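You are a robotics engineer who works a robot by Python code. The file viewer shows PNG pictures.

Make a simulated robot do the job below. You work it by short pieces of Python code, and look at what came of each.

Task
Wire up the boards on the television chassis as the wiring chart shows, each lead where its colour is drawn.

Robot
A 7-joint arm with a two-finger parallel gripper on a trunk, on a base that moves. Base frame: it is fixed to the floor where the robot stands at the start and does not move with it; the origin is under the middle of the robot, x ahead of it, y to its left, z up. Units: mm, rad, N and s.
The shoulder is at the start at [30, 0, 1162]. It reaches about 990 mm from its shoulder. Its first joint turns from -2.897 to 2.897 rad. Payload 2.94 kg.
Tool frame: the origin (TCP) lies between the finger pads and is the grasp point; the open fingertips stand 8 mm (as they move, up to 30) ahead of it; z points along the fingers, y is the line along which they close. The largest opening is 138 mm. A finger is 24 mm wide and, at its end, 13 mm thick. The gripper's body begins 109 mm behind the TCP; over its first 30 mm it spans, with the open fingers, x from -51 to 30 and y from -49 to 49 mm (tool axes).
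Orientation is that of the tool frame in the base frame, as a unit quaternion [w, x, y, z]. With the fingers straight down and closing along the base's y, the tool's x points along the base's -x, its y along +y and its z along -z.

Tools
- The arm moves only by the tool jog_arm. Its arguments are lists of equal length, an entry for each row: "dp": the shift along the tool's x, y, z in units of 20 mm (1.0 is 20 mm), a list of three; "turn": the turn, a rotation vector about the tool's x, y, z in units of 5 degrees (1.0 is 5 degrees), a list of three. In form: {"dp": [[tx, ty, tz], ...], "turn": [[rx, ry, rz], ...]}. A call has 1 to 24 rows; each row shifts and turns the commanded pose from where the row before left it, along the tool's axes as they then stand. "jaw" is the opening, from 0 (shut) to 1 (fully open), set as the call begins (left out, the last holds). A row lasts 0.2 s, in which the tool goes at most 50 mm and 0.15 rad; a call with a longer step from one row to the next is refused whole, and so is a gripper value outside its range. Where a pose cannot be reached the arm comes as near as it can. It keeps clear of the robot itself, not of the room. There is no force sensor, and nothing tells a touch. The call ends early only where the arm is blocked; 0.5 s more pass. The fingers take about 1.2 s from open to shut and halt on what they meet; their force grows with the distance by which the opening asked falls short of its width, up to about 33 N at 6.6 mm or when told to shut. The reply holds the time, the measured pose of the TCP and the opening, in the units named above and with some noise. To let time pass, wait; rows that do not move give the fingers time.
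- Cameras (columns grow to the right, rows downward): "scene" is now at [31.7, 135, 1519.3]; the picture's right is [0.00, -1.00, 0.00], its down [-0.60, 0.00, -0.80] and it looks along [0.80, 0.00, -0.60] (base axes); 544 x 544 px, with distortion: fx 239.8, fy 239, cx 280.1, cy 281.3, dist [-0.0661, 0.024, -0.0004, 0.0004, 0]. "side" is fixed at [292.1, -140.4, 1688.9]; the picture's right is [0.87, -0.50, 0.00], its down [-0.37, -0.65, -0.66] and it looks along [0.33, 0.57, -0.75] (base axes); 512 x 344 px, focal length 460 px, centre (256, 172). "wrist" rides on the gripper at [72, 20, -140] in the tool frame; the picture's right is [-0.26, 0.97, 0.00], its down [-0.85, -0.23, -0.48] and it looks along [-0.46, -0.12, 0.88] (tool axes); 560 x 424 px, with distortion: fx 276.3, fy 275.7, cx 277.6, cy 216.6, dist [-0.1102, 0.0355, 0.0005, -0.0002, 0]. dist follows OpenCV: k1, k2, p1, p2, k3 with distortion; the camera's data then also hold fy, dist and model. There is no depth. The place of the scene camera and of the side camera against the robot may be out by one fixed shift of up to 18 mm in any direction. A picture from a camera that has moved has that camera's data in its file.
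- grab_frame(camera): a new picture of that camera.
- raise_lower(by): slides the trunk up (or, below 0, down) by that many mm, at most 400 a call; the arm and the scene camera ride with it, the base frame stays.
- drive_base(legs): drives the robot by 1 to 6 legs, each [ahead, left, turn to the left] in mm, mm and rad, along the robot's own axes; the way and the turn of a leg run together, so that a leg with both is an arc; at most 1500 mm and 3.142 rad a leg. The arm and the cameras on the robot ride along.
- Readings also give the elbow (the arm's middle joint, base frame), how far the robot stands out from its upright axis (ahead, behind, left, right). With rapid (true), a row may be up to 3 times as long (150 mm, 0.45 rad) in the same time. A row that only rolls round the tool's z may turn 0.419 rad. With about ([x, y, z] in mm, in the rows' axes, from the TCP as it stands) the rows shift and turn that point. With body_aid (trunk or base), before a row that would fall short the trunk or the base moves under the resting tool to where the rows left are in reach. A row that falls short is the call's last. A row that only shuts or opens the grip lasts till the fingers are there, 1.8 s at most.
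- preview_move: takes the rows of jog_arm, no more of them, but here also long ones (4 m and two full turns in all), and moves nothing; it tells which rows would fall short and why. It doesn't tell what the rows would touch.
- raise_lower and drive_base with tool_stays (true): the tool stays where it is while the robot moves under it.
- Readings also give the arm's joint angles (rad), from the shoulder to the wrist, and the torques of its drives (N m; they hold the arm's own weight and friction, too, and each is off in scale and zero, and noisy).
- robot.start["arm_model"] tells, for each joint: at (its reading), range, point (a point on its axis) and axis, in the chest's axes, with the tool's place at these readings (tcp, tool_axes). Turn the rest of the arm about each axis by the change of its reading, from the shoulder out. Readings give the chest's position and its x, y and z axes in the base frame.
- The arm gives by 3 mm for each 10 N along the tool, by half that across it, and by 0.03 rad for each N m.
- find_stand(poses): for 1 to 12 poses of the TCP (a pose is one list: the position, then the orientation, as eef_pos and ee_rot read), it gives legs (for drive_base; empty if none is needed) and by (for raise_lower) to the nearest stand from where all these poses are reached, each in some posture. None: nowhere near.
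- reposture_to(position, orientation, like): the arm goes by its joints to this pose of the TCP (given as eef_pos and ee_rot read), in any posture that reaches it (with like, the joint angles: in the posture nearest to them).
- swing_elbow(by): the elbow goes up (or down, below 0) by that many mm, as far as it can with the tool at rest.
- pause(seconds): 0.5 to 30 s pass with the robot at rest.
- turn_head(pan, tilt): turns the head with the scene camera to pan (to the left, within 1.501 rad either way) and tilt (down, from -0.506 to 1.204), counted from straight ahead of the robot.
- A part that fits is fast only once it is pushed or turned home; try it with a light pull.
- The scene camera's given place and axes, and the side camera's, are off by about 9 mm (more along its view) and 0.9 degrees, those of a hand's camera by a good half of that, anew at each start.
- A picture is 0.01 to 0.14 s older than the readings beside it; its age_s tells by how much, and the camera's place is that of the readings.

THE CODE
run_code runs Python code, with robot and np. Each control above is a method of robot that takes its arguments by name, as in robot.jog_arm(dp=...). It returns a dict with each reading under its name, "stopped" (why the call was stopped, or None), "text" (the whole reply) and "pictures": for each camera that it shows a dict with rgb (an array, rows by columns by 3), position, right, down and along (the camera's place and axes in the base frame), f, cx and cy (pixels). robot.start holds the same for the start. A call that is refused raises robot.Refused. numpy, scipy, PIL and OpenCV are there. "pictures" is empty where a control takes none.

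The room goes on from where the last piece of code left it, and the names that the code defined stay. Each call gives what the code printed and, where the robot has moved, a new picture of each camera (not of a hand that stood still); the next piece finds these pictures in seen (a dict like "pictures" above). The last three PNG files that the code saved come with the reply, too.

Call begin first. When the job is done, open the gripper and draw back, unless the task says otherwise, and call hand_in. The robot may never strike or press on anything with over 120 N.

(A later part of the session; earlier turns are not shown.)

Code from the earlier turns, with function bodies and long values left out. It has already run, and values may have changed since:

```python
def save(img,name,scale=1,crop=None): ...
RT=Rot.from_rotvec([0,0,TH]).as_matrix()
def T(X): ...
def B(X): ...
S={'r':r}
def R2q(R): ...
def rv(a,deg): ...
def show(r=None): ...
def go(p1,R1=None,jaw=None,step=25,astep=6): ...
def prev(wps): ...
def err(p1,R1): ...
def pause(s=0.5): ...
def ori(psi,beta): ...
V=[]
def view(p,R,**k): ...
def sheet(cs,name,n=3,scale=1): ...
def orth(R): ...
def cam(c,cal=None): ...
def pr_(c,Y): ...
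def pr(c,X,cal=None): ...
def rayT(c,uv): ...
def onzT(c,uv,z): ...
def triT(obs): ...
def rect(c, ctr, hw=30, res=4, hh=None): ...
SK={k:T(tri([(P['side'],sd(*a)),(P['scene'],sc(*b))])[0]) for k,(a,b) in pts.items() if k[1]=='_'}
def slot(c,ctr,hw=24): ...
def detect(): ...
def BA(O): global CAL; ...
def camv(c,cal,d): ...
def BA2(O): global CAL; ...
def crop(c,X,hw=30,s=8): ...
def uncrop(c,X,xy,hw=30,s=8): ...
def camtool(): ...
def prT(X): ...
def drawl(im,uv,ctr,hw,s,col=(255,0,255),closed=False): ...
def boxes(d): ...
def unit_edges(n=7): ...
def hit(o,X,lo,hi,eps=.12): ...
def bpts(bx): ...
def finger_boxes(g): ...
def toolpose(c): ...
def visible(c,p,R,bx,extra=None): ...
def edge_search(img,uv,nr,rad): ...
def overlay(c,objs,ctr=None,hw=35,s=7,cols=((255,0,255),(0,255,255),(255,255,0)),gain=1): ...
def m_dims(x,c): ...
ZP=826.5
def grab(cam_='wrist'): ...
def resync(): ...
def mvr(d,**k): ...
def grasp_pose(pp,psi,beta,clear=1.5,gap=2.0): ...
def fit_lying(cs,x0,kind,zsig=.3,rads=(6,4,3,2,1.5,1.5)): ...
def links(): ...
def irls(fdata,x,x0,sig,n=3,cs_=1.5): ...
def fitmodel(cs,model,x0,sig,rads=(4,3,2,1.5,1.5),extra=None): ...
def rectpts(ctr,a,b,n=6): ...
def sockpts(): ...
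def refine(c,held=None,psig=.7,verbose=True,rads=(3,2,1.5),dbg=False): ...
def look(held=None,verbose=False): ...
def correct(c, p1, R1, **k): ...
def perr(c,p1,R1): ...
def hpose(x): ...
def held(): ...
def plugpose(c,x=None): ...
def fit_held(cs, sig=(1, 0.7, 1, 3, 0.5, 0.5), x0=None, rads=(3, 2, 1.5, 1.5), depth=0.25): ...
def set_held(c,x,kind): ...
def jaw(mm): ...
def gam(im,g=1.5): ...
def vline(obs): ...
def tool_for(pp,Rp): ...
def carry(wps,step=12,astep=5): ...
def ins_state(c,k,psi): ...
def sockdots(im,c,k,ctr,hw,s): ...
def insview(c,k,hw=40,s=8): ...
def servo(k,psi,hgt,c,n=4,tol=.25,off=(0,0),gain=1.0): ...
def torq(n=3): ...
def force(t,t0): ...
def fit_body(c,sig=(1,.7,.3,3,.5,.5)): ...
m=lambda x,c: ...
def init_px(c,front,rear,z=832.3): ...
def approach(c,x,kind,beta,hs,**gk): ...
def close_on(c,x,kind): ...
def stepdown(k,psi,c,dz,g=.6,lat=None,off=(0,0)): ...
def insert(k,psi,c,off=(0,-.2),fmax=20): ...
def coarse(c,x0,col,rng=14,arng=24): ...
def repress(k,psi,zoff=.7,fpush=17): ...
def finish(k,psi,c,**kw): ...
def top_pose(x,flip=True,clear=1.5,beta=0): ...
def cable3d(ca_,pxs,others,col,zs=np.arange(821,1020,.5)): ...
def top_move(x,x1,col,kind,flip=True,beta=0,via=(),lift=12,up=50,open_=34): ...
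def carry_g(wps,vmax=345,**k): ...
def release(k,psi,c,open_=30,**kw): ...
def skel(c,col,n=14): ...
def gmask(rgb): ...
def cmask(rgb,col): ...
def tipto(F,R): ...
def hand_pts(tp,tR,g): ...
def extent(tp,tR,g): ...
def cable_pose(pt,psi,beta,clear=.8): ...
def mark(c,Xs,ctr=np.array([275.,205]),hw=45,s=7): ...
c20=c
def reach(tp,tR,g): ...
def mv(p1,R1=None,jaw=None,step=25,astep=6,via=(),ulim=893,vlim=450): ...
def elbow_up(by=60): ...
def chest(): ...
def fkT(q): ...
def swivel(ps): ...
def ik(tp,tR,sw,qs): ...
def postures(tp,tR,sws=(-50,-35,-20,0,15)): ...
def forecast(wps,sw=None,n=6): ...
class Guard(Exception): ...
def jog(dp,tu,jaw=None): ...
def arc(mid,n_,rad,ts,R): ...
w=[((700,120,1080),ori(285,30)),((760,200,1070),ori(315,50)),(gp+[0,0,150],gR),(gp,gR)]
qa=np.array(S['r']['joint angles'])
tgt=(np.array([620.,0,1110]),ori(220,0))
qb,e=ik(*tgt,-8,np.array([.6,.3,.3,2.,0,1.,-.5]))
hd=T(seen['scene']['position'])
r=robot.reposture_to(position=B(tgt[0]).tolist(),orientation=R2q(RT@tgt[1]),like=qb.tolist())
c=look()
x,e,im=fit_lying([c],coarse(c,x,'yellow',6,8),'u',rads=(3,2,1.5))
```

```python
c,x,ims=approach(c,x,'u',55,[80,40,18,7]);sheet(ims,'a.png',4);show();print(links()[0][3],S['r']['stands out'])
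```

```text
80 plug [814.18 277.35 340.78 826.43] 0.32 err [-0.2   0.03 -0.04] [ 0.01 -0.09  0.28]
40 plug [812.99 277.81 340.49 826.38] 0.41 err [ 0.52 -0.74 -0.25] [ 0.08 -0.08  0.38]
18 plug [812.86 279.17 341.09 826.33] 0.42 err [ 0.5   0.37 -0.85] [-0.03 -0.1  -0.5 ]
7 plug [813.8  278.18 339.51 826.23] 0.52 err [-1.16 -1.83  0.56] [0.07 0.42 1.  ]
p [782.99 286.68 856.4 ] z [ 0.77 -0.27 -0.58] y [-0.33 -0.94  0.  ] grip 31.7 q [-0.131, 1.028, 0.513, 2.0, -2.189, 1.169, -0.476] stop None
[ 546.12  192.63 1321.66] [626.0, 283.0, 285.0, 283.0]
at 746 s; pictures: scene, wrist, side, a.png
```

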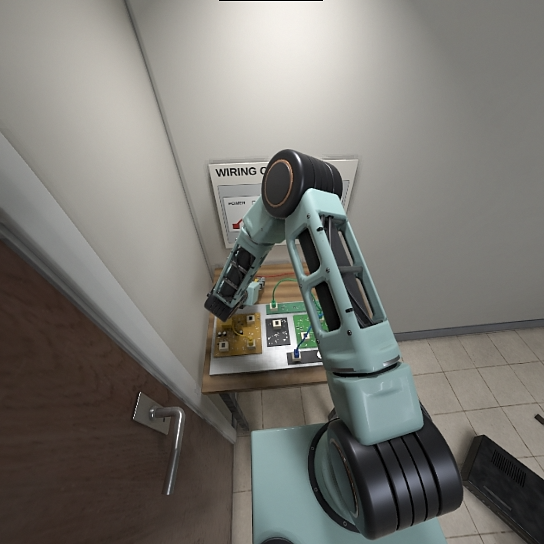

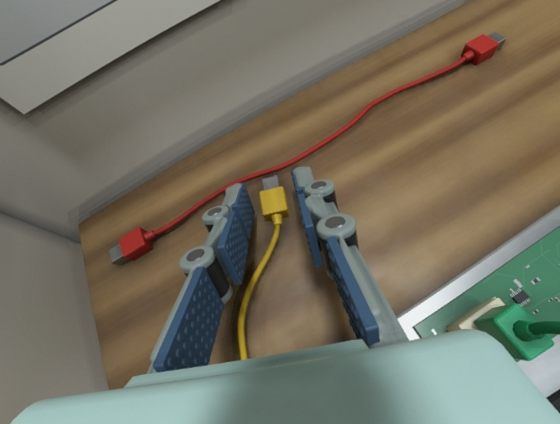

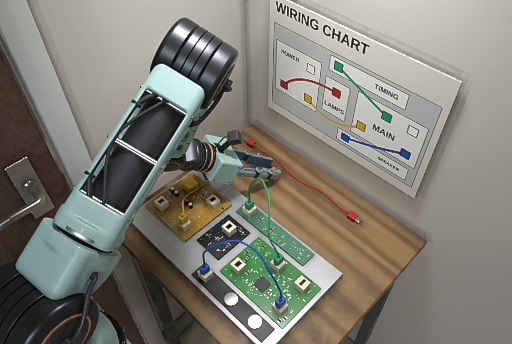

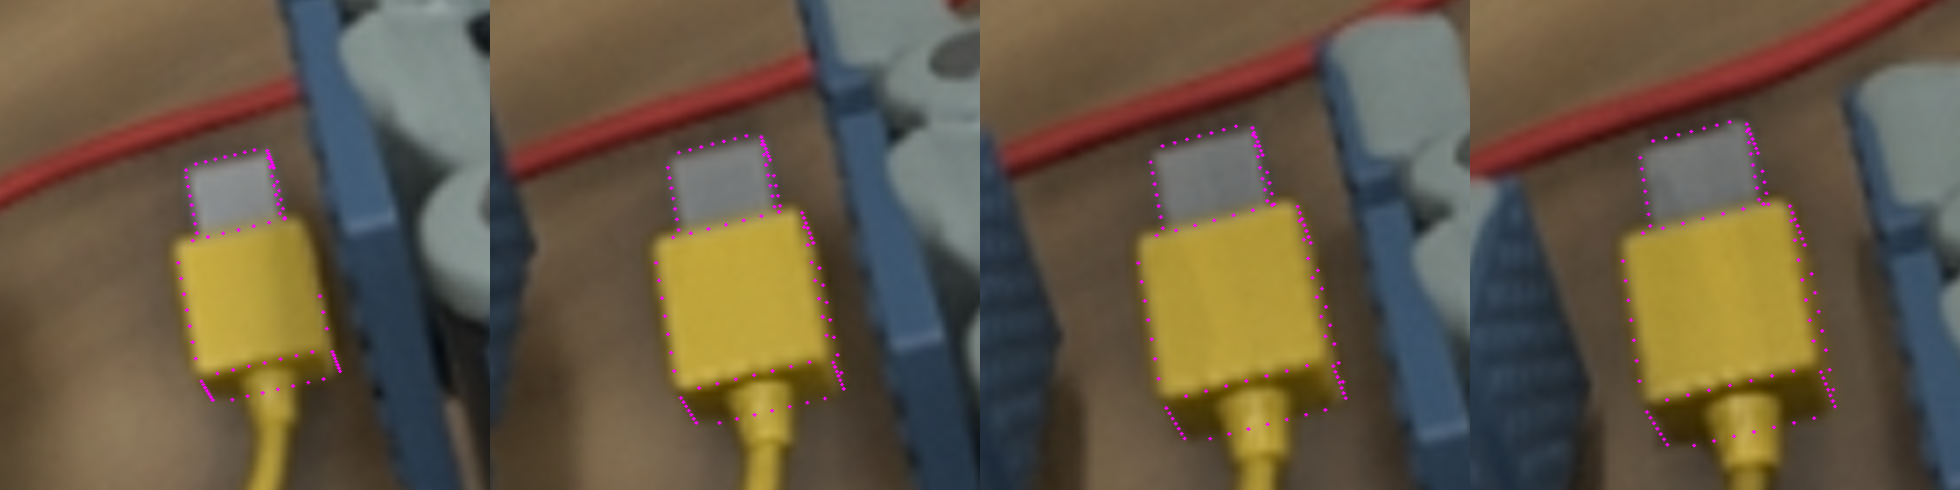

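```python
x[2]=340.5
c,x,ims=approach(c,x,'u',55,[0])
ca,ia=close_on(c,x,'u')
mvr([-5,0,30],step=10);cb=look(held());xb,e,ib=fit_held([cb]);print(xb,e,cb['grip'])
sheet(ia+ib,'a.png',2)
k='M_yel'
w=[((780,280,900),325,65),((700,290,910),305,42),((630,270,910),295,35),((585,205,910),292,25)]
tw=[tool_for(p,ori(a,b)) for p,a,b in w]
forecast(tw+[tool_for((568,150,905),ori(292,0)),tool_for(SK[k]+[0,0,28],ori(270,0))],sw=-25);print([np.round(reach(a,b,18)) for a,b in tw])
```

```text
0 plug [814.08 278.17 339.8  826.22] 0.49 err [-0.94  0.12  0.47] [-0.04 -0.09  1.27]
expected [-0.81  0.48 39.03 34.9   0.    0.  ]
grip 18.1 held [-0.9   0.29 39.03 34.41 -0.35  0.53] 0.4597914268417828 [814.12 278.38 826.16]
[-1.36  0.29 38.83 31.67 -0.3   0.39] 0.4427465799230383 18.1
q [-0.01  0.77  0.65  1.83 -1.33  0.92 -1.05] max|q5|,|q7|,q4 2.05 1.05 2.01 min|q6| 0.92 elbow v 184 e 0.000
q [ 0.15  0.69  0.72  1.81 -0.74  0.9  -1.23] max|q5|,|q7|,q4 1.23 1.23 1.82 min|q6| 0.90 elbow v 151 e 0.000
q [ 0.37  0.59  0.85  2.04 -0.63  0.79 -1.14] max|q5|,|q7|,q4 0.72 1.21 2.04 min|q6| 0.79 elbow v 112 e 0.000
q [ 0.75  0.54  0.95  2.2  -0.42  0.69 -1.48] max|q5|,|q7|,q4 0.60 1.48 2.20 min|q6| 0.69 elbow v 67 e 0.000
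q [ 0.92  0.71  0.7   2.03  0.05  0.93 -2.25] max|q5|,|q7|,q4 0.31 2.25 2.19 min|q6| 0.70 elbow v 3 e 0.000
q [ 1.11  0.68  0.73  2.25  0.18  0.64 -2.17] max|q5|,|q7|,q4 0.18 2.23 2.25 min|q6| 0.64 elbow v -61 e 0.000
[array([798., 431.]), array([748., 383.]), array([692., 332.]), array([668., 237.])]
at 751 s; pictures: scene, wrist, side, a.png
```

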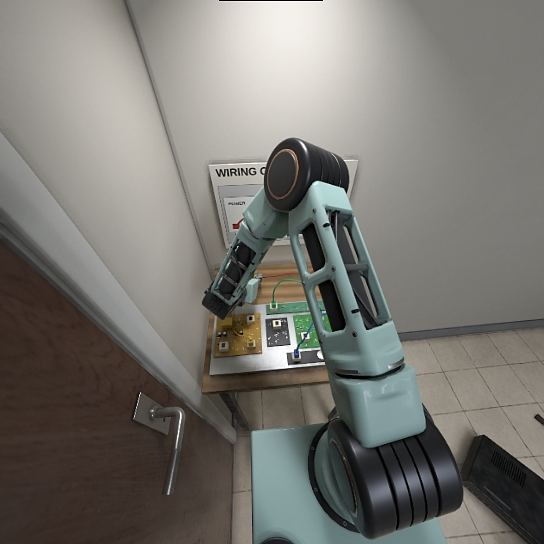

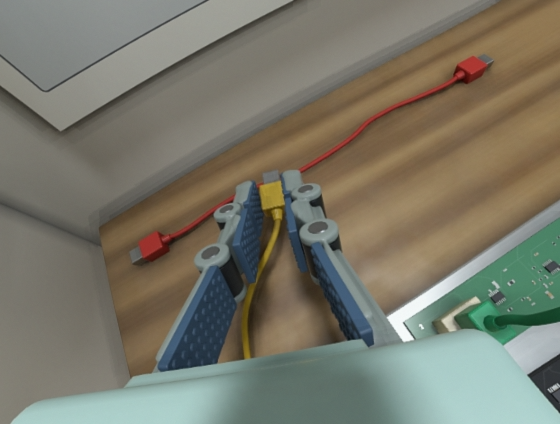

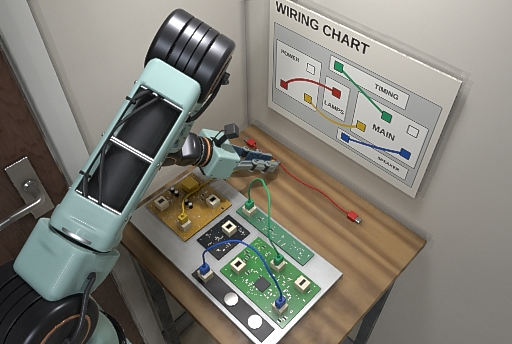

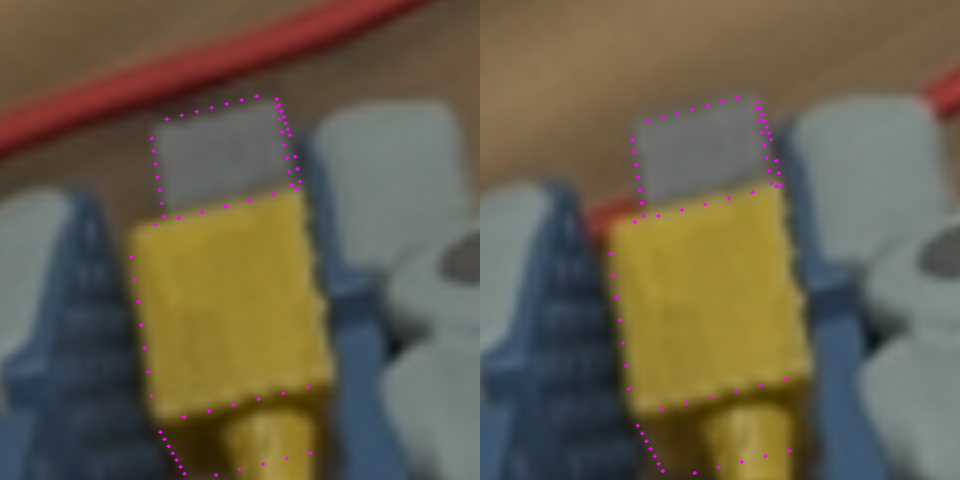

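```python
carry_g(w);c=look(held());c23=c;save(c['rgb'],'a.png',2)
s_=grab('scene');save(s_['rgb'],'b.png',5,(200,260,370,380))
```

```text
(325, 65) elbow [ 506.6   135.08 1390.49] wrist [ 649.74  368.81 1170.15] q [0.079, 0.815, 0.782, 1.841, -1.401, 1.005, -1.035]
(305, 42) elbow [ 495.54   80.32 1397.73] wrist [ 677.41  322.08 1218.46] q [0.297, 0.801, 0.956, 1.812, -0.925, 1.023, -1.105]
(295, 35) elbow [ 455.42   43.27 1426.05] wrist [ 628.25  270.48 1220.69] q [0.497, 0.698, 1.04, 2.044, -0.806, 0.881, -1.0]
(292, 25) elbow [ 401.43  -39.4  1425.84] wrist [ 604.06  156.53 1215.55] q [0.911, 0.709, 1.185, 2.203, -0.691, 0.801, -1.241]
at 761 s; pictures: scene, wrist, side, a.png, b.png
```

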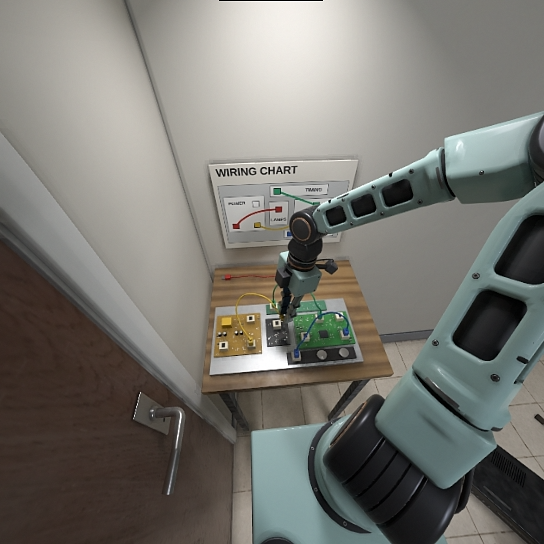

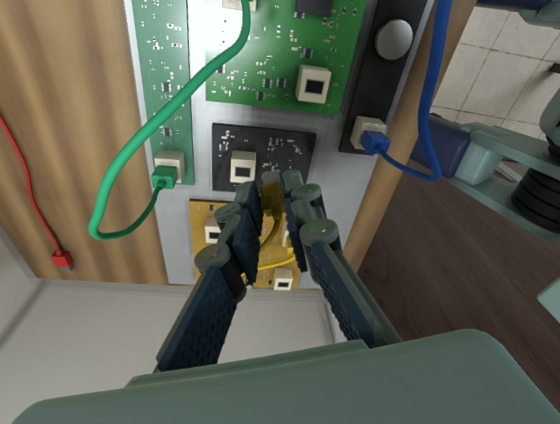

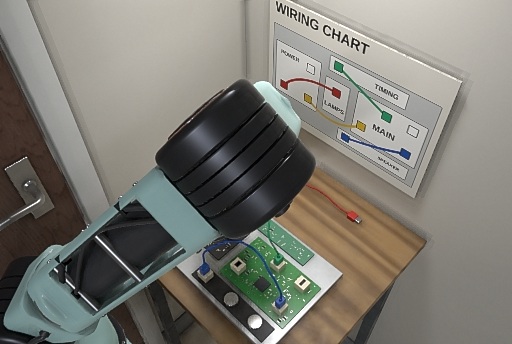

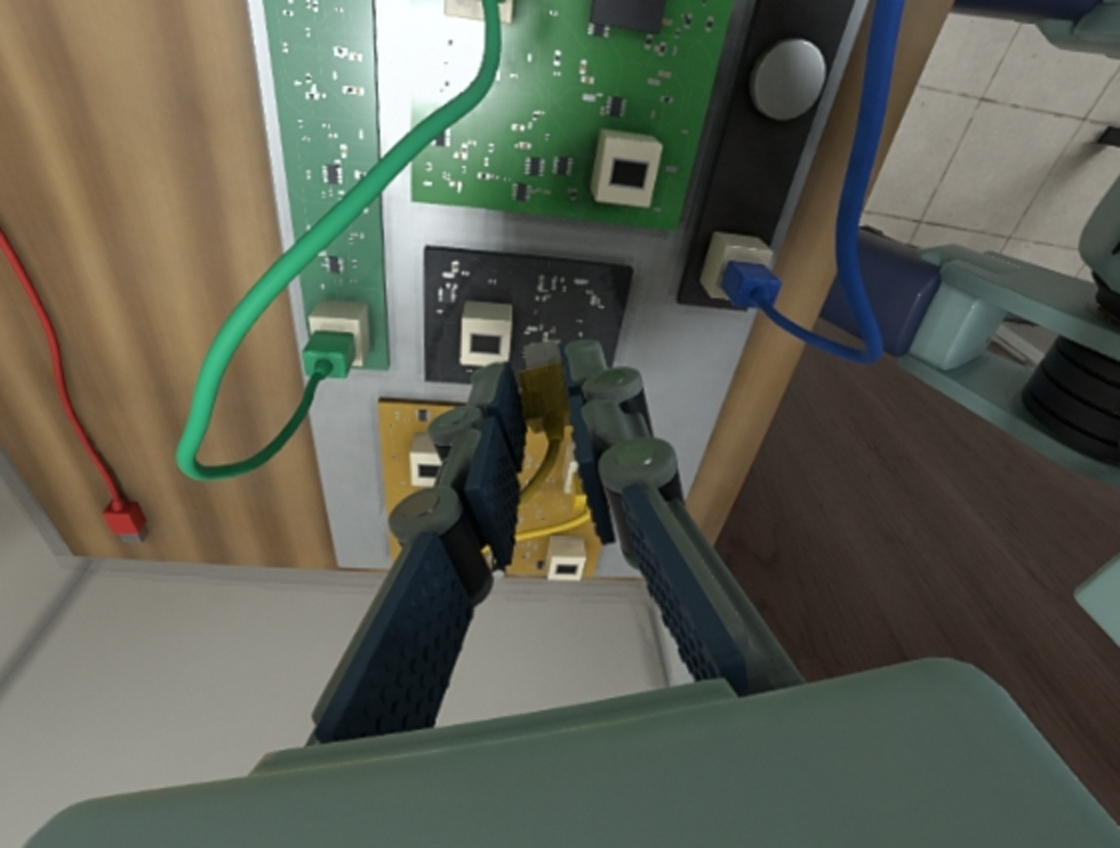

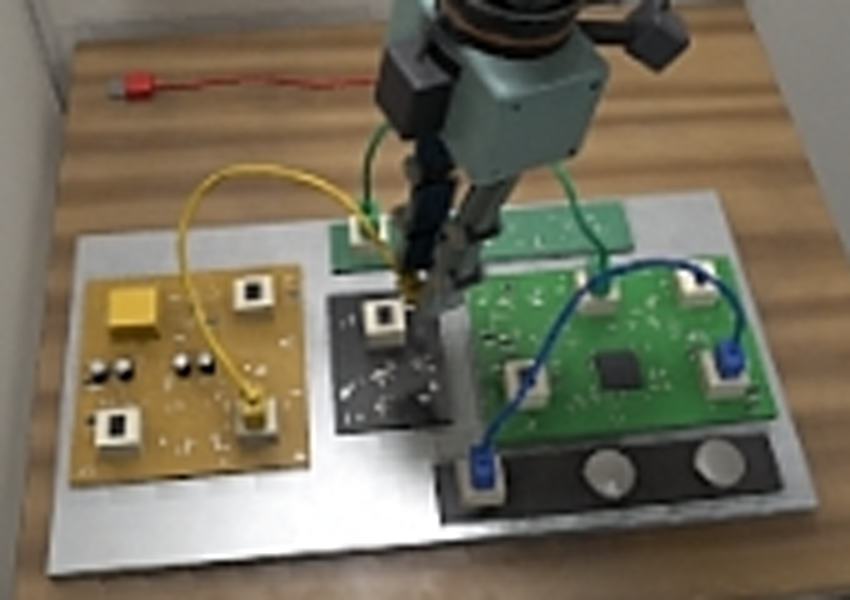

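```python
ims=[]
for a in [((572,165,905),292,12),((568,152,895),292,0),((564,148,885),285,0),(SK[k]+[0,0,26],270,0)]:
    carry([a],step=8,astep=4);c=look(held());ims.append(c['rgb']);print(ins_state(c,k,a[1]),err(*S['cmd'])[0])
sheet(ims,'a.png',2,1.3)
xb,e,ib=fit_held([c]);print(xb,e);save(gam(insview(c,k,40,8)),'b.png')
```

```text
(array([15.67, 16.5 , 37.81]), array([-11.25,  -4.42,   0.17])) [-1.94 -1.05  0.19]
(array([11.22,  6.05, 26.04]), array([-0.07,  0.06,  0.33])) [-1.51  0.17 -2.3 ]
(array([ 7.05,  1.13, 17.53]), array([-0.18,  0.18,  0.05])) [-2.78 -1.42  0.7 ]
(array([-1.58, -0.75, 13.98]), array([-0.09,  0.05,  0.41])) [-1.63  0.32 -0.85]
[-0.26  0.12 39.25 35.05 -0.68  0.37] 0.4464360510454866
at 769 s; pictures: scene, wrist, side, a.png, b.png
```

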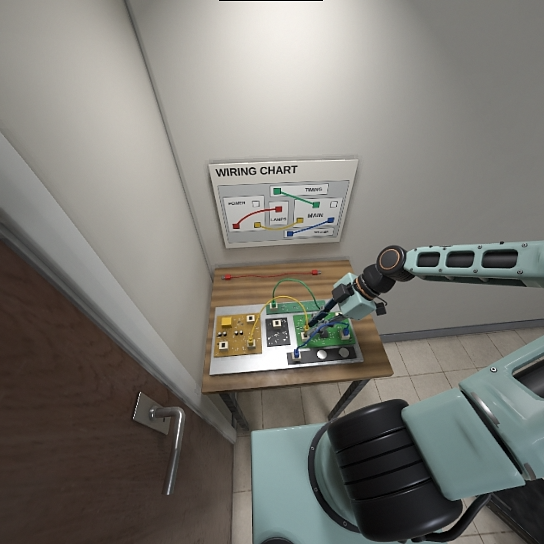

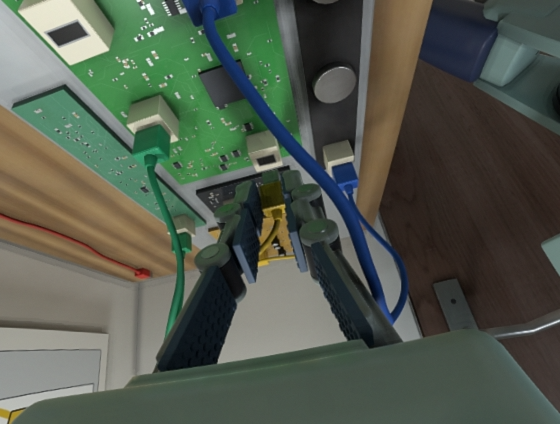

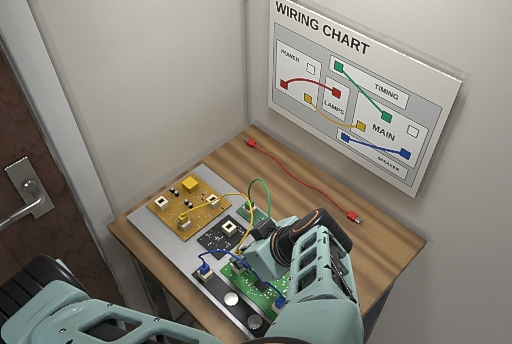

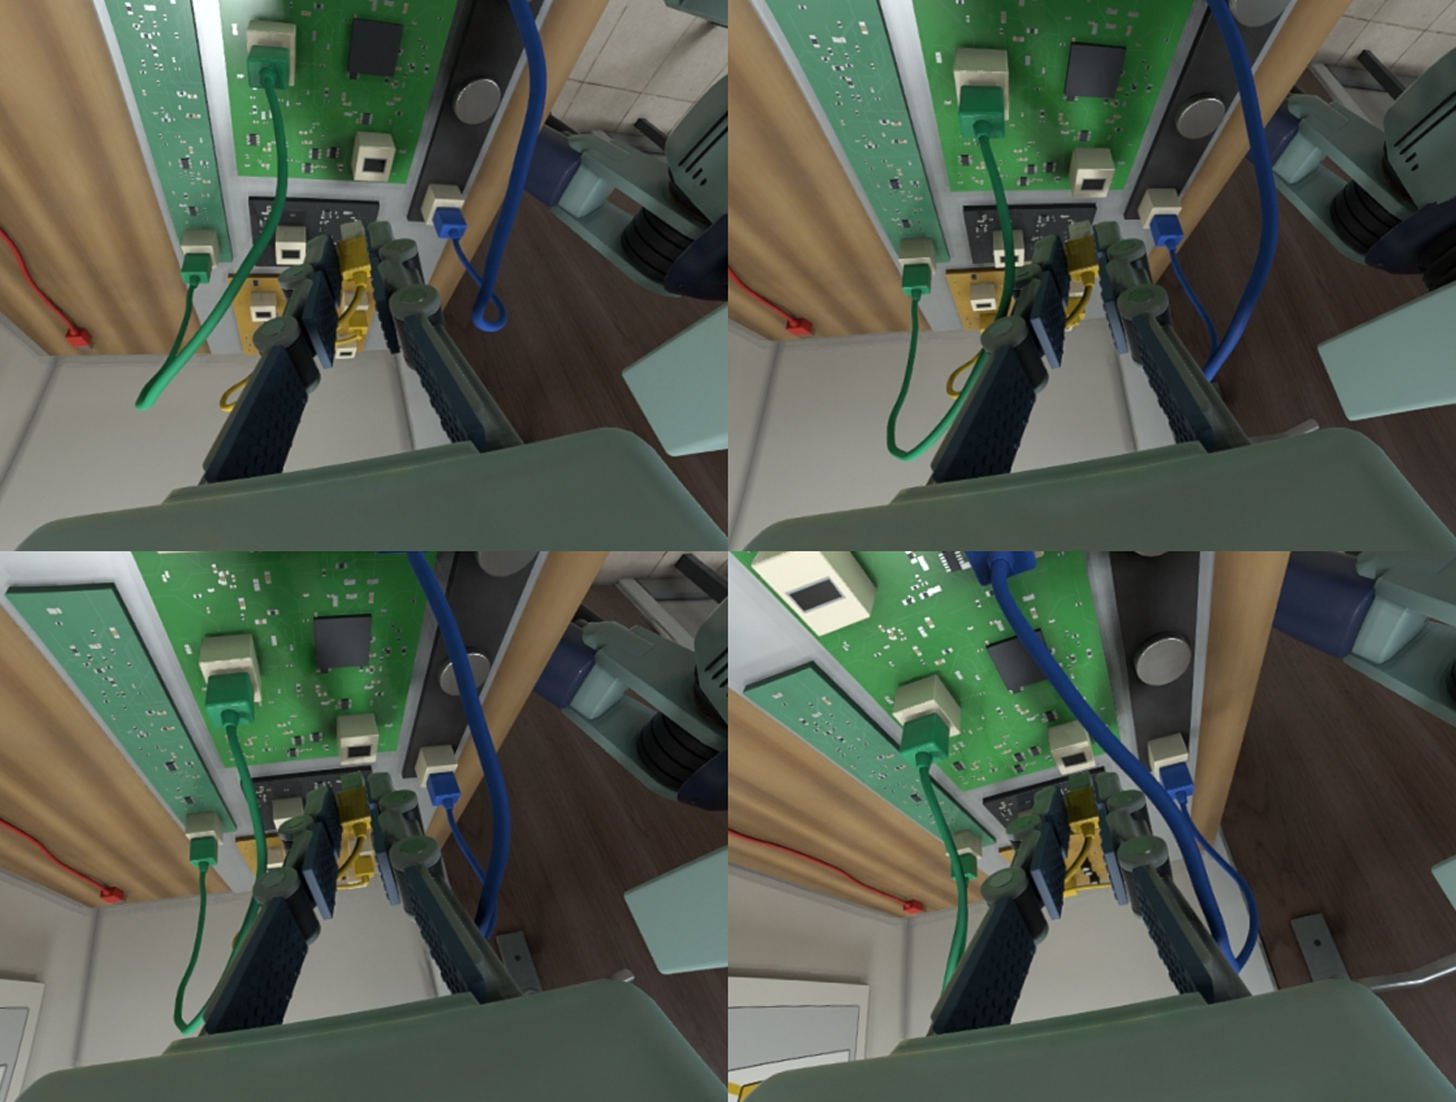

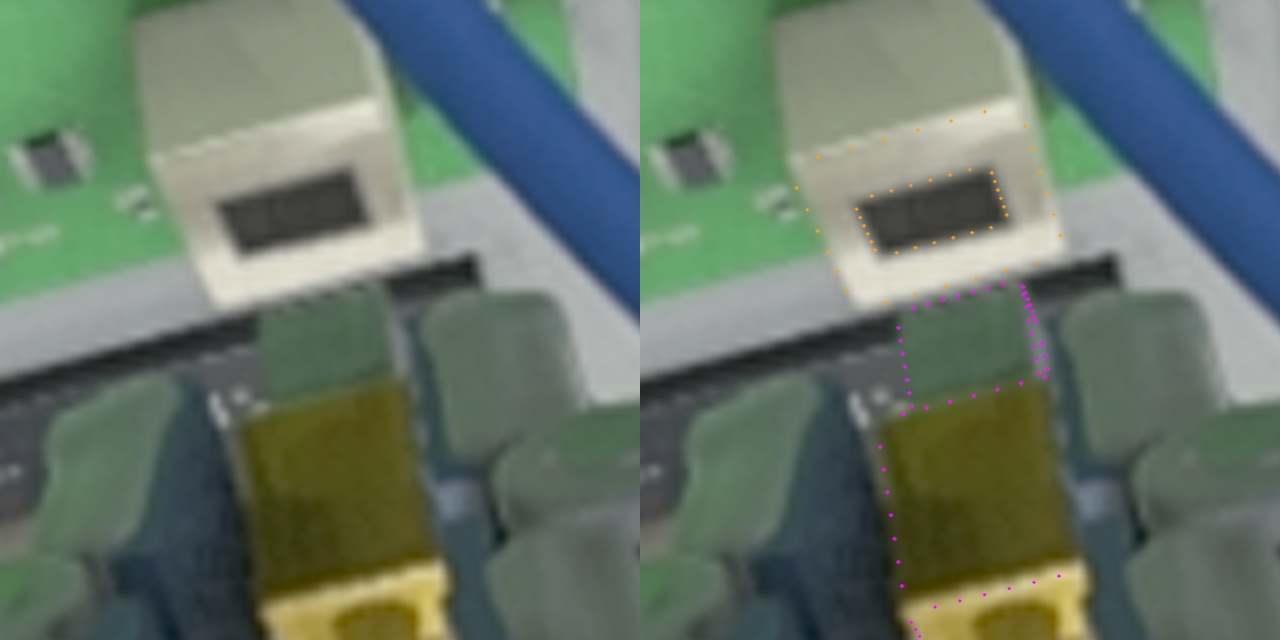

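```python
c=servo(k,270,6,c,1);c=servo(k,270,2.5,c,2,tol=.5,gain=.8)
save(gam(insview(c,k,30,10)),'b.png')
c,ok,ims=insert(k,270,c,off=(0,0));print(ok);sheet(ims,'a.png',6)
```

```text
[0.09 0.01 6.73] [-0.11  0.12  0.31]
[-1.09  0.08  3.55] [-0.21  0.13  0.39]
[-0.1  -0.07  2.51] [-0.17  0.12  0.44]
tip [-0.18 -0.07  1.15] cmd [2.44 0.72 0.5 ] ang [-0.08  0.1   0.38] F [ 0.  -0.1 -0.3] grip 18.1
tip [-0.21  0.09 -0.17] cmd [ 2.55  0.76 -0.8 ] ang [-0.13  0.07  0.39] F [-0.2  0.2  0.5] grip 18.1
tip [-0.5  -0.12 -1.14] cmd [ 2.67  0.7  -2.1 ] ang [0.16 0.12 0.4 ] F [0.  2.2 4.3] grip 18.1
tip [-0.26 -0.07 -1.57] cmd [ 2.67  0.7  -3.6 ] ang [0.07 0.26 0.44] F [-0.8  1.2  4.1] grip 18.1
tip [-0.38 -0.15 -3.73] cmd [ 2.67  0.7  -5.1 ] ang [0.15 0.12 0.36] F [-0.   2.9  4.9] grip 18.1
tip [ 0.01  0.1  -4.9 ] cmd [ 2.67  0.7  -6.6 ] ang [0.37 0.19 0.48] F [-0.7  3.   6.2] grip 18.1
tip [-0.09  0.   -5.08] cmd [ 2.67  0.7  -8.1 ] ang [0.33 0.15 0.39] F [-0.1  2.7  8.2] grip 18.1
tip [-0.34 -0.12 -5.88] cmd [ 2.67  0.7  -9.6 ] ang [0.38 0.28 0.03] F [-0.6  1.4 10.6] grip 18.1
tip [-0.15 -0.02 -6.91] cmd [  2.67   0.7  -11.1 ] ang [ 0.46  0.17 -0.05] F [-0.6  0.9 14. ] grip 18.1
tip [-0.35 -0.04 -8.9 ] cmd [  2.67   0.7  -12.6 ] ang [ 0.53  0.21 -0.04] F [-0.1  2.4 11.9] grip 18.1
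tip [ -0.24  -0.02 -10.01] cmd [  2.67   0.7  -14.1 ] ang [0.65 0.24 0.04] F [-0.9  2.3 12. ] grip 18.1
LARGE ERR (array([-3.7 , -0.45,  4.26]), array([0.53, 0.28, 0.2 ]))
tip [ -0.45  -0.15 -10.83] cmd [  2.67   0.7  -15.6 ] ang [0.45 0.26 0.1 ] F [-1.4  0.6 12.5] grip 18.1
LARGE ERR (array([-3.73, -0.55,  5.66]), array([0.69, 0.26, 0.19]))
tip [ -0.34  -0.11 -10.8 ] cmd [  2.67   0.7  -17.1 ] ang [0.64 0.27 0.02] F [-1.2  2.  18.5] grip 18.1
LARGE ERR (array([-3.88, -0.71,  7.06]), array([0.69, 0.12, 0.08]))
tip [ -0.6   -0.16 -10.9 ] cmd [  2.67   0.7  -18.6 ] ang [0.87 0.1  0.13] F [-1.4  2.1 21.8] grip 18.1
FORCE CAP
False
at 801 s; pictures: scene, wrist, side, b.png, a.png
```

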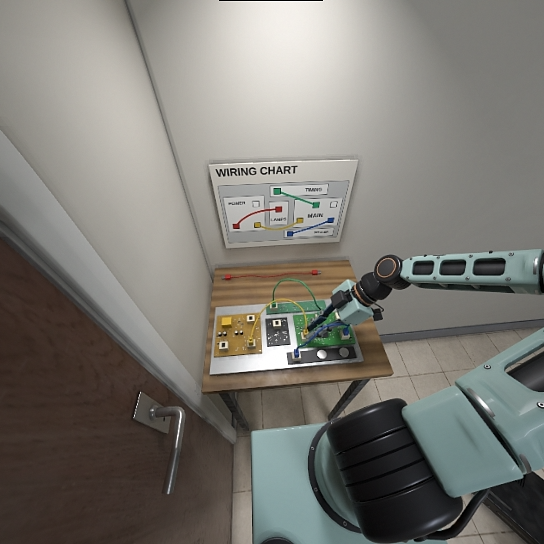

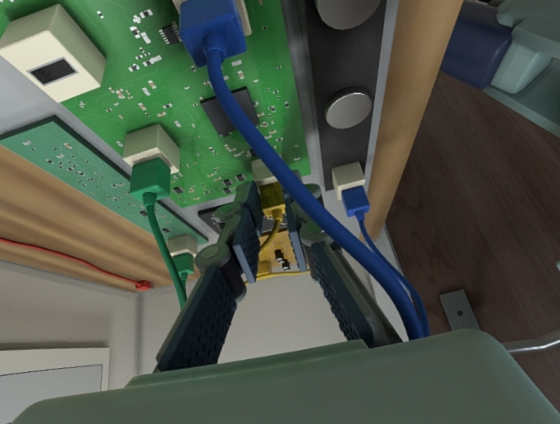

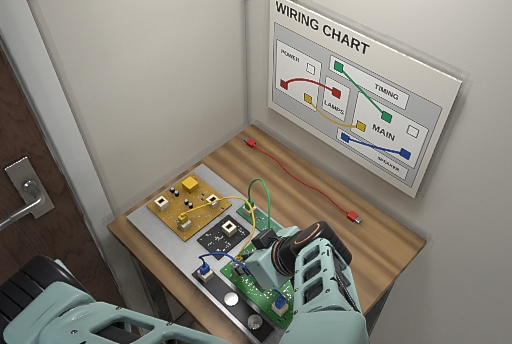

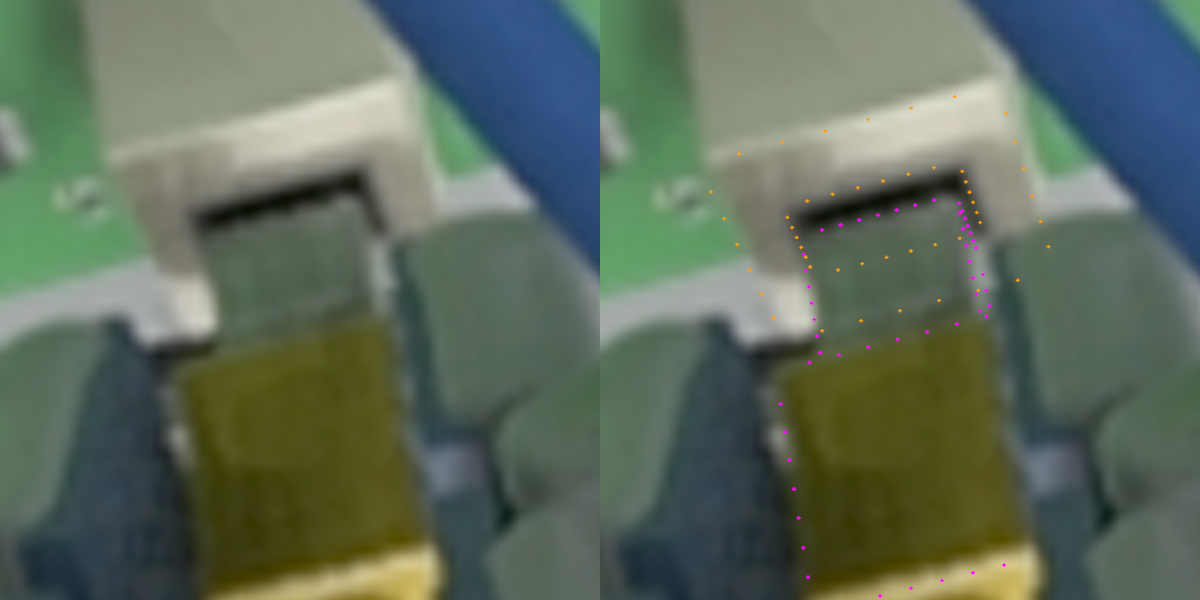

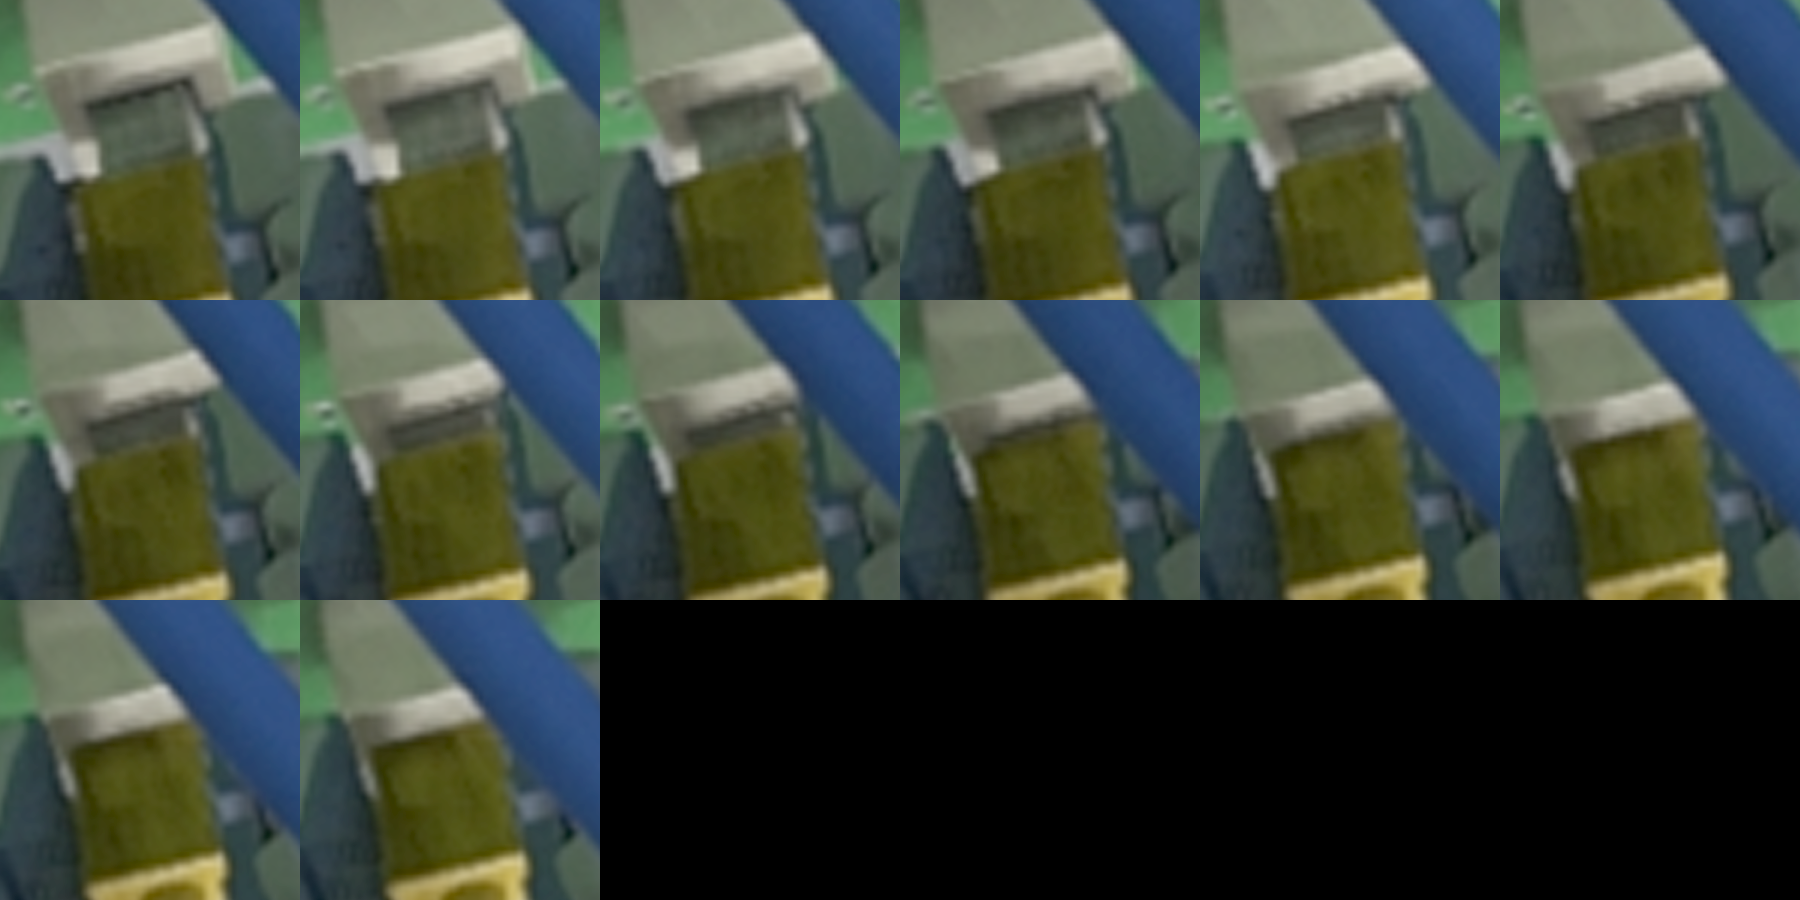

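```python
c=stepdown(k,270,c,-1.5,lat=(0,0))
sheet(finish(k,270,c,back=25,up=50),'a.png',2)
p_,R_=S['cmd'];mv(p_+[15,25,70],ori(275,-15),step=12);mv((640,200,1080),ori(230,0));mv((640,230,1075),ori(180,5),jaw=60);c=look();c24=c;show()
save(c['rgb'],'b.png',2)
```

```text
LARGE ERR (array([-3.88, -0.71,  5.46]), array([0.69, 0.12, 0.08]))
tip [ -0.39  -0.04 -10.93] cmd [  2.67   0.7  -17.1 ] ang [0.69 0.16 0.03] F [-1.6  0.6 18.4] grip 18.1
tip [ -0.61  -0.24 -10.83] cmd [  2.67   0.7  -10.63] ang [0.08 0.32 0.02] F [-0.5  3.1 -1.7] grip 18.1
tip [ -0.5   -0.15 -10.91] cmd [  2.67   0.7  -13.87] ang [0.48 0.26 0.05] F [-1.   2.2 11.8] grip 18.1
LARGE ERR (array([-4.19, -0.73,  6.26]), array([ 0.75, -0.01,  0.2 ]))
tip [ -0.62  -0.09 -11.22] cmd [  2.67   0.7  -18.1 ] ang [ 0.86  0.01 -0.04] F [-0.3  2.2 24.8] grip 18.1
tip [ -0.63  -0.14 -11.28] cmd [  2.67   0.7  -14.32] ang [0.46 0.2  0.05] F [-0.9  2.7 11.9] grip 18.1
jaw 30.2
seat offset (array([-0.14,  0.02,  0.3 ]), np.float64(0.5045072747996033))
p [ 637.83  229.49 1075.1 ] z [-0.09 -0.   -1.  ] y [-0.  1. -0.] grip 60.0 q [0.497, 0.38, 0.874, 1.852, -0.286, 1.138, 0.487] stop None
at 824 s; pictures: scene, wrist, side, a.png, b.png
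```

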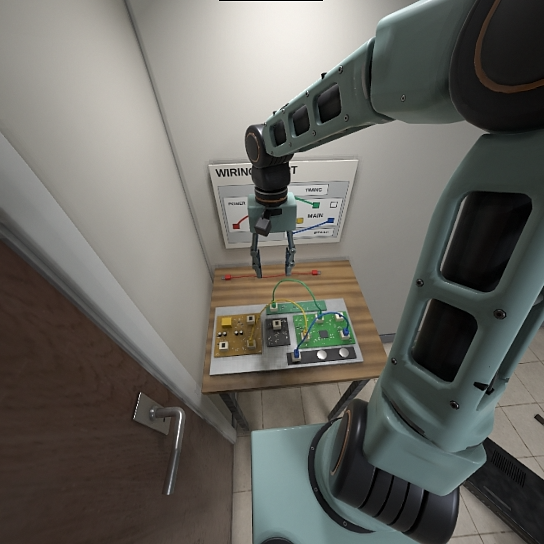

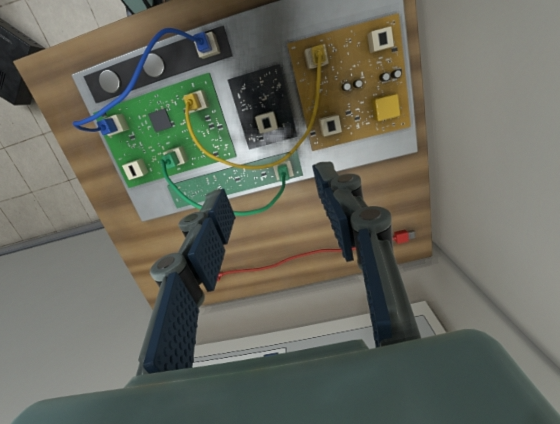

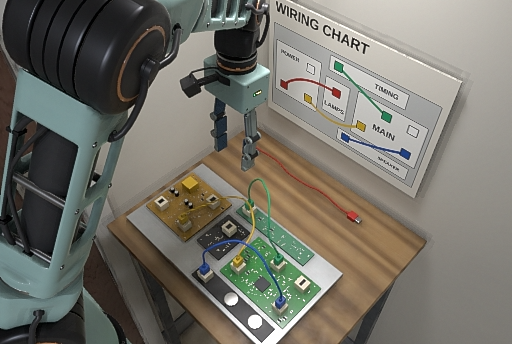

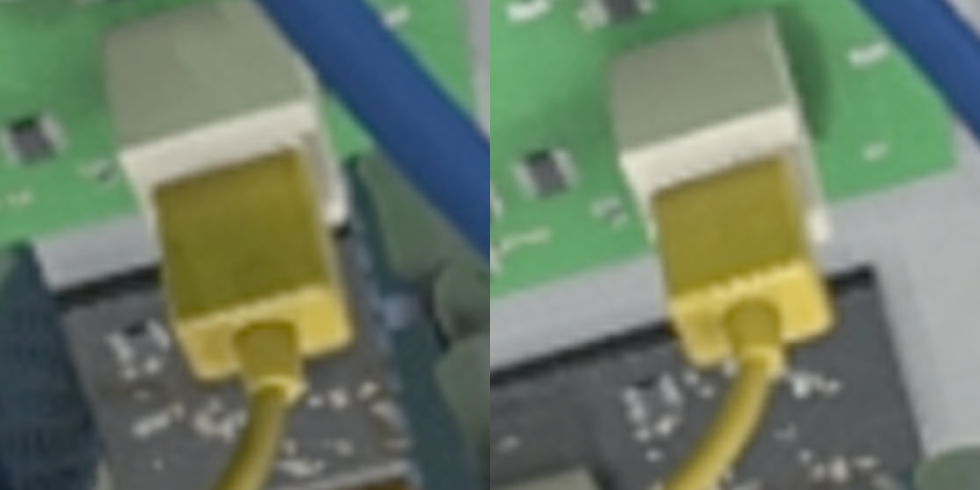

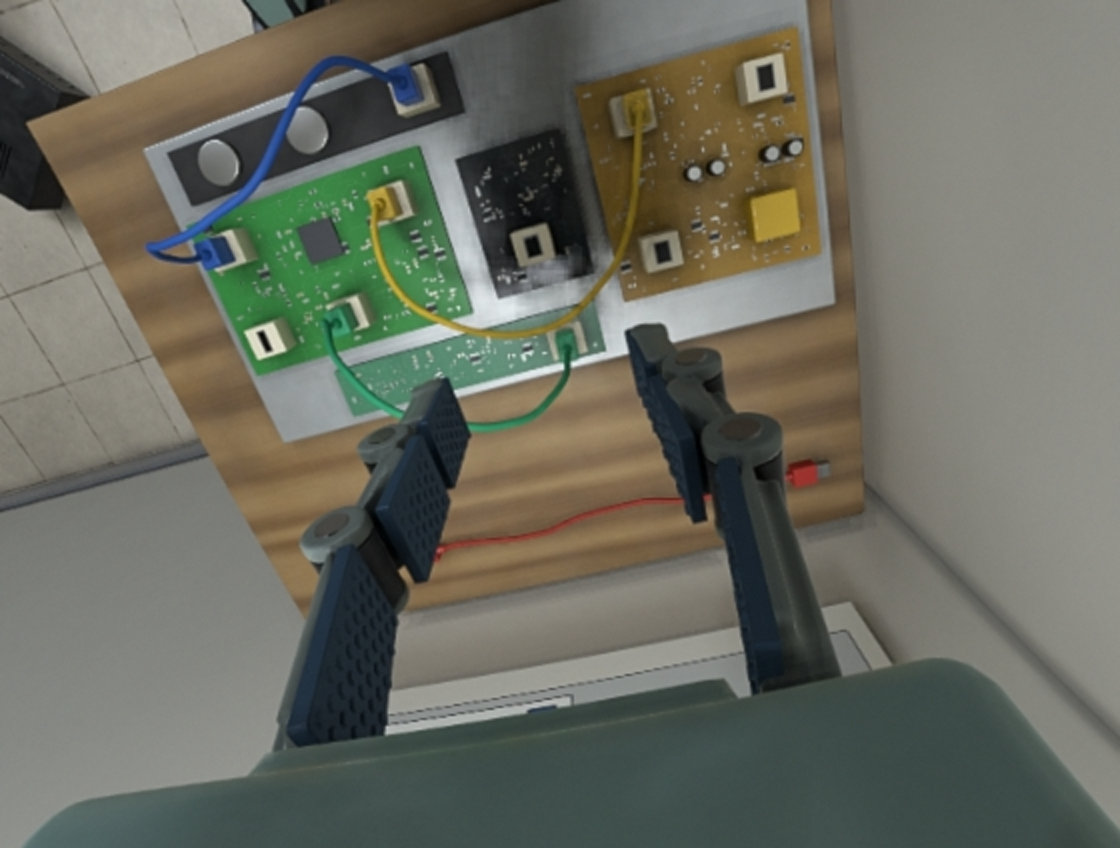

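```python
x0=init_px(c24,(408.5,235),(395,237));print(x0)
x,e,im=fit_lying([c24,c20,V[15]],coarse(c24,x0,'red'),'u',rads=(3,2,1.5));print(x,e);sheet(im,'a.png',3)
for d in (0,-2,-3,-4): print(d,np.round(reach(*grasp_pose((x[0],x[1],ZP),x[2]+d,55),30)))
gp,gR=grasp_pose((x[0],x[1],ZP),x[2]-3,55)
w=[((700,270,1075),ori(110,10)),((790,350,1020),ori(85,50)),(gp+[-10,0,80],gR),(gp,gR)]
forecast(w,sw=-15);print([np.round(reach(a,b,30)) for a,b in w])
```

```text
[836.28 400.2   84.07]
[838.94 399.35  89.58 826.29] 0.30168971884150453
0 [899. 400.]
-2 [890. 401.]
-3 [886. 401.]
-4 [881. 402.]
q [ 0.25  0.46  0.58  1.65 -0.08  1.1   1.54] max|q5|,|q7|,q4 0.25 1.54 1.79 min|q6| 1.10 elbow v 106 e 0.000
q [0.25 0.77 0.38 1.58 0.81 0.9  1.13] max|q5|,|q7|,q4 0.81 1.49 1.63 min|q6| 0.90 elbow v 101 e 0.000
q [0.17 1.05 0.3  1.37 0.92 0.94 0.97] max|q5|,|q7|,q4 0.92 1.10 1.56 min|q6| 0.90 elbow v 89 e 0.000
q [0.14 1.24 0.27 1.24 0.94 0.93 0.9 ] max|q5|,|q7|,q4 0.94 0.95 1.35 min|q6| 0.93 elbow v 95 e 0.000
[array([778., 360.]), array([834., 383.]), array([876., 401.]), array([886., 401.])]
at 824 s; pictures: a.png
```

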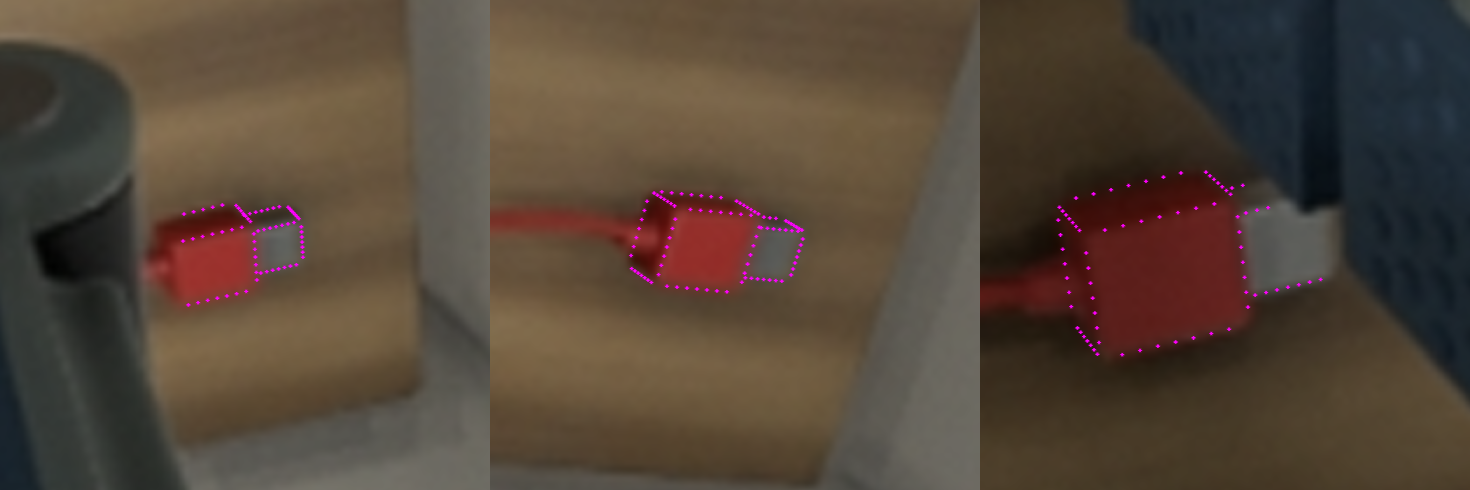

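```python
for a in w[:3]: mv(*a,jaw=30);show()
c=look()
def approach2(c,x,kind,beta,hs,psi,shift=(0,0,0)):
    ims=[]
    for hgt in hs:
        gp,gR=grasp_pose((x[0],x[1],ZP),psi,beta);gp=gp+shift
        correct(c,gp+[0,0,hgt],gR,step=10 if hgt>10 else 4);c=look()
        x,e,im=fit_lying([c],x[:3],kind);ims+=im
        print(hgt,'plug',x,round(e,2),'err',*perr(c,gp+[0,0,hgt],gR),'cmd err',err(*S['cmd'])[0])
    return c,x,ims
c,x,ims=approach2(c,x,'u',55,[45,18,7],86.5,(-1,0,0));sheet(ims,'a.png',3)
```

```text
p [ 697.06  267.96 1074.3 ] z [-0.06  0.16 -0.98] y [ 0.94  0.34 -0.  ] grip 30.0 q [0.278, 0.464, 0.611, 1.669, -0.096, 1.098, 1.553] stop None
p [ 788.59  348.43 1021.1 ] z [ 0.06  0.76 -0.65] y [ 1.   -0.09 -0.  ] grip 30.0 q [0.517, 0.892, 0.801, 1.588, 0.393, 0.771, 1.41] stop None
p [825.33 368.65 928.3 ] z [ 0.04  0.82 -0.58] y [ 1.   -0.06 -0.01] grip 30.0 q [0.445, 1.203, 0.791, 1.377, 0.34, 0.757, 1.295] stop None
45 plug [839.12 399.38  90.48 826.44] 0.43 err [-0.57 -0.69  1.22] [-0.11 -0.17  0.06] cmd err [-3.16 -1.1   0.16]
18 plug [838.68 399.84  90.72 826.44] 0.38 err [-1.22 -0.36  0.33] [-0.04 -0.2   0.04] cmd err [-3.77 -0.93  0.59]
7 plug [837.61 399.96  90.58 826.39] 0.4 err [-0.34  0.57 -0.41] [0.38 0.14 0.16] cmd err [-3.6  -0.56  0.22]
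at 837 s; pictures: scene, wrist, side, a.png
```

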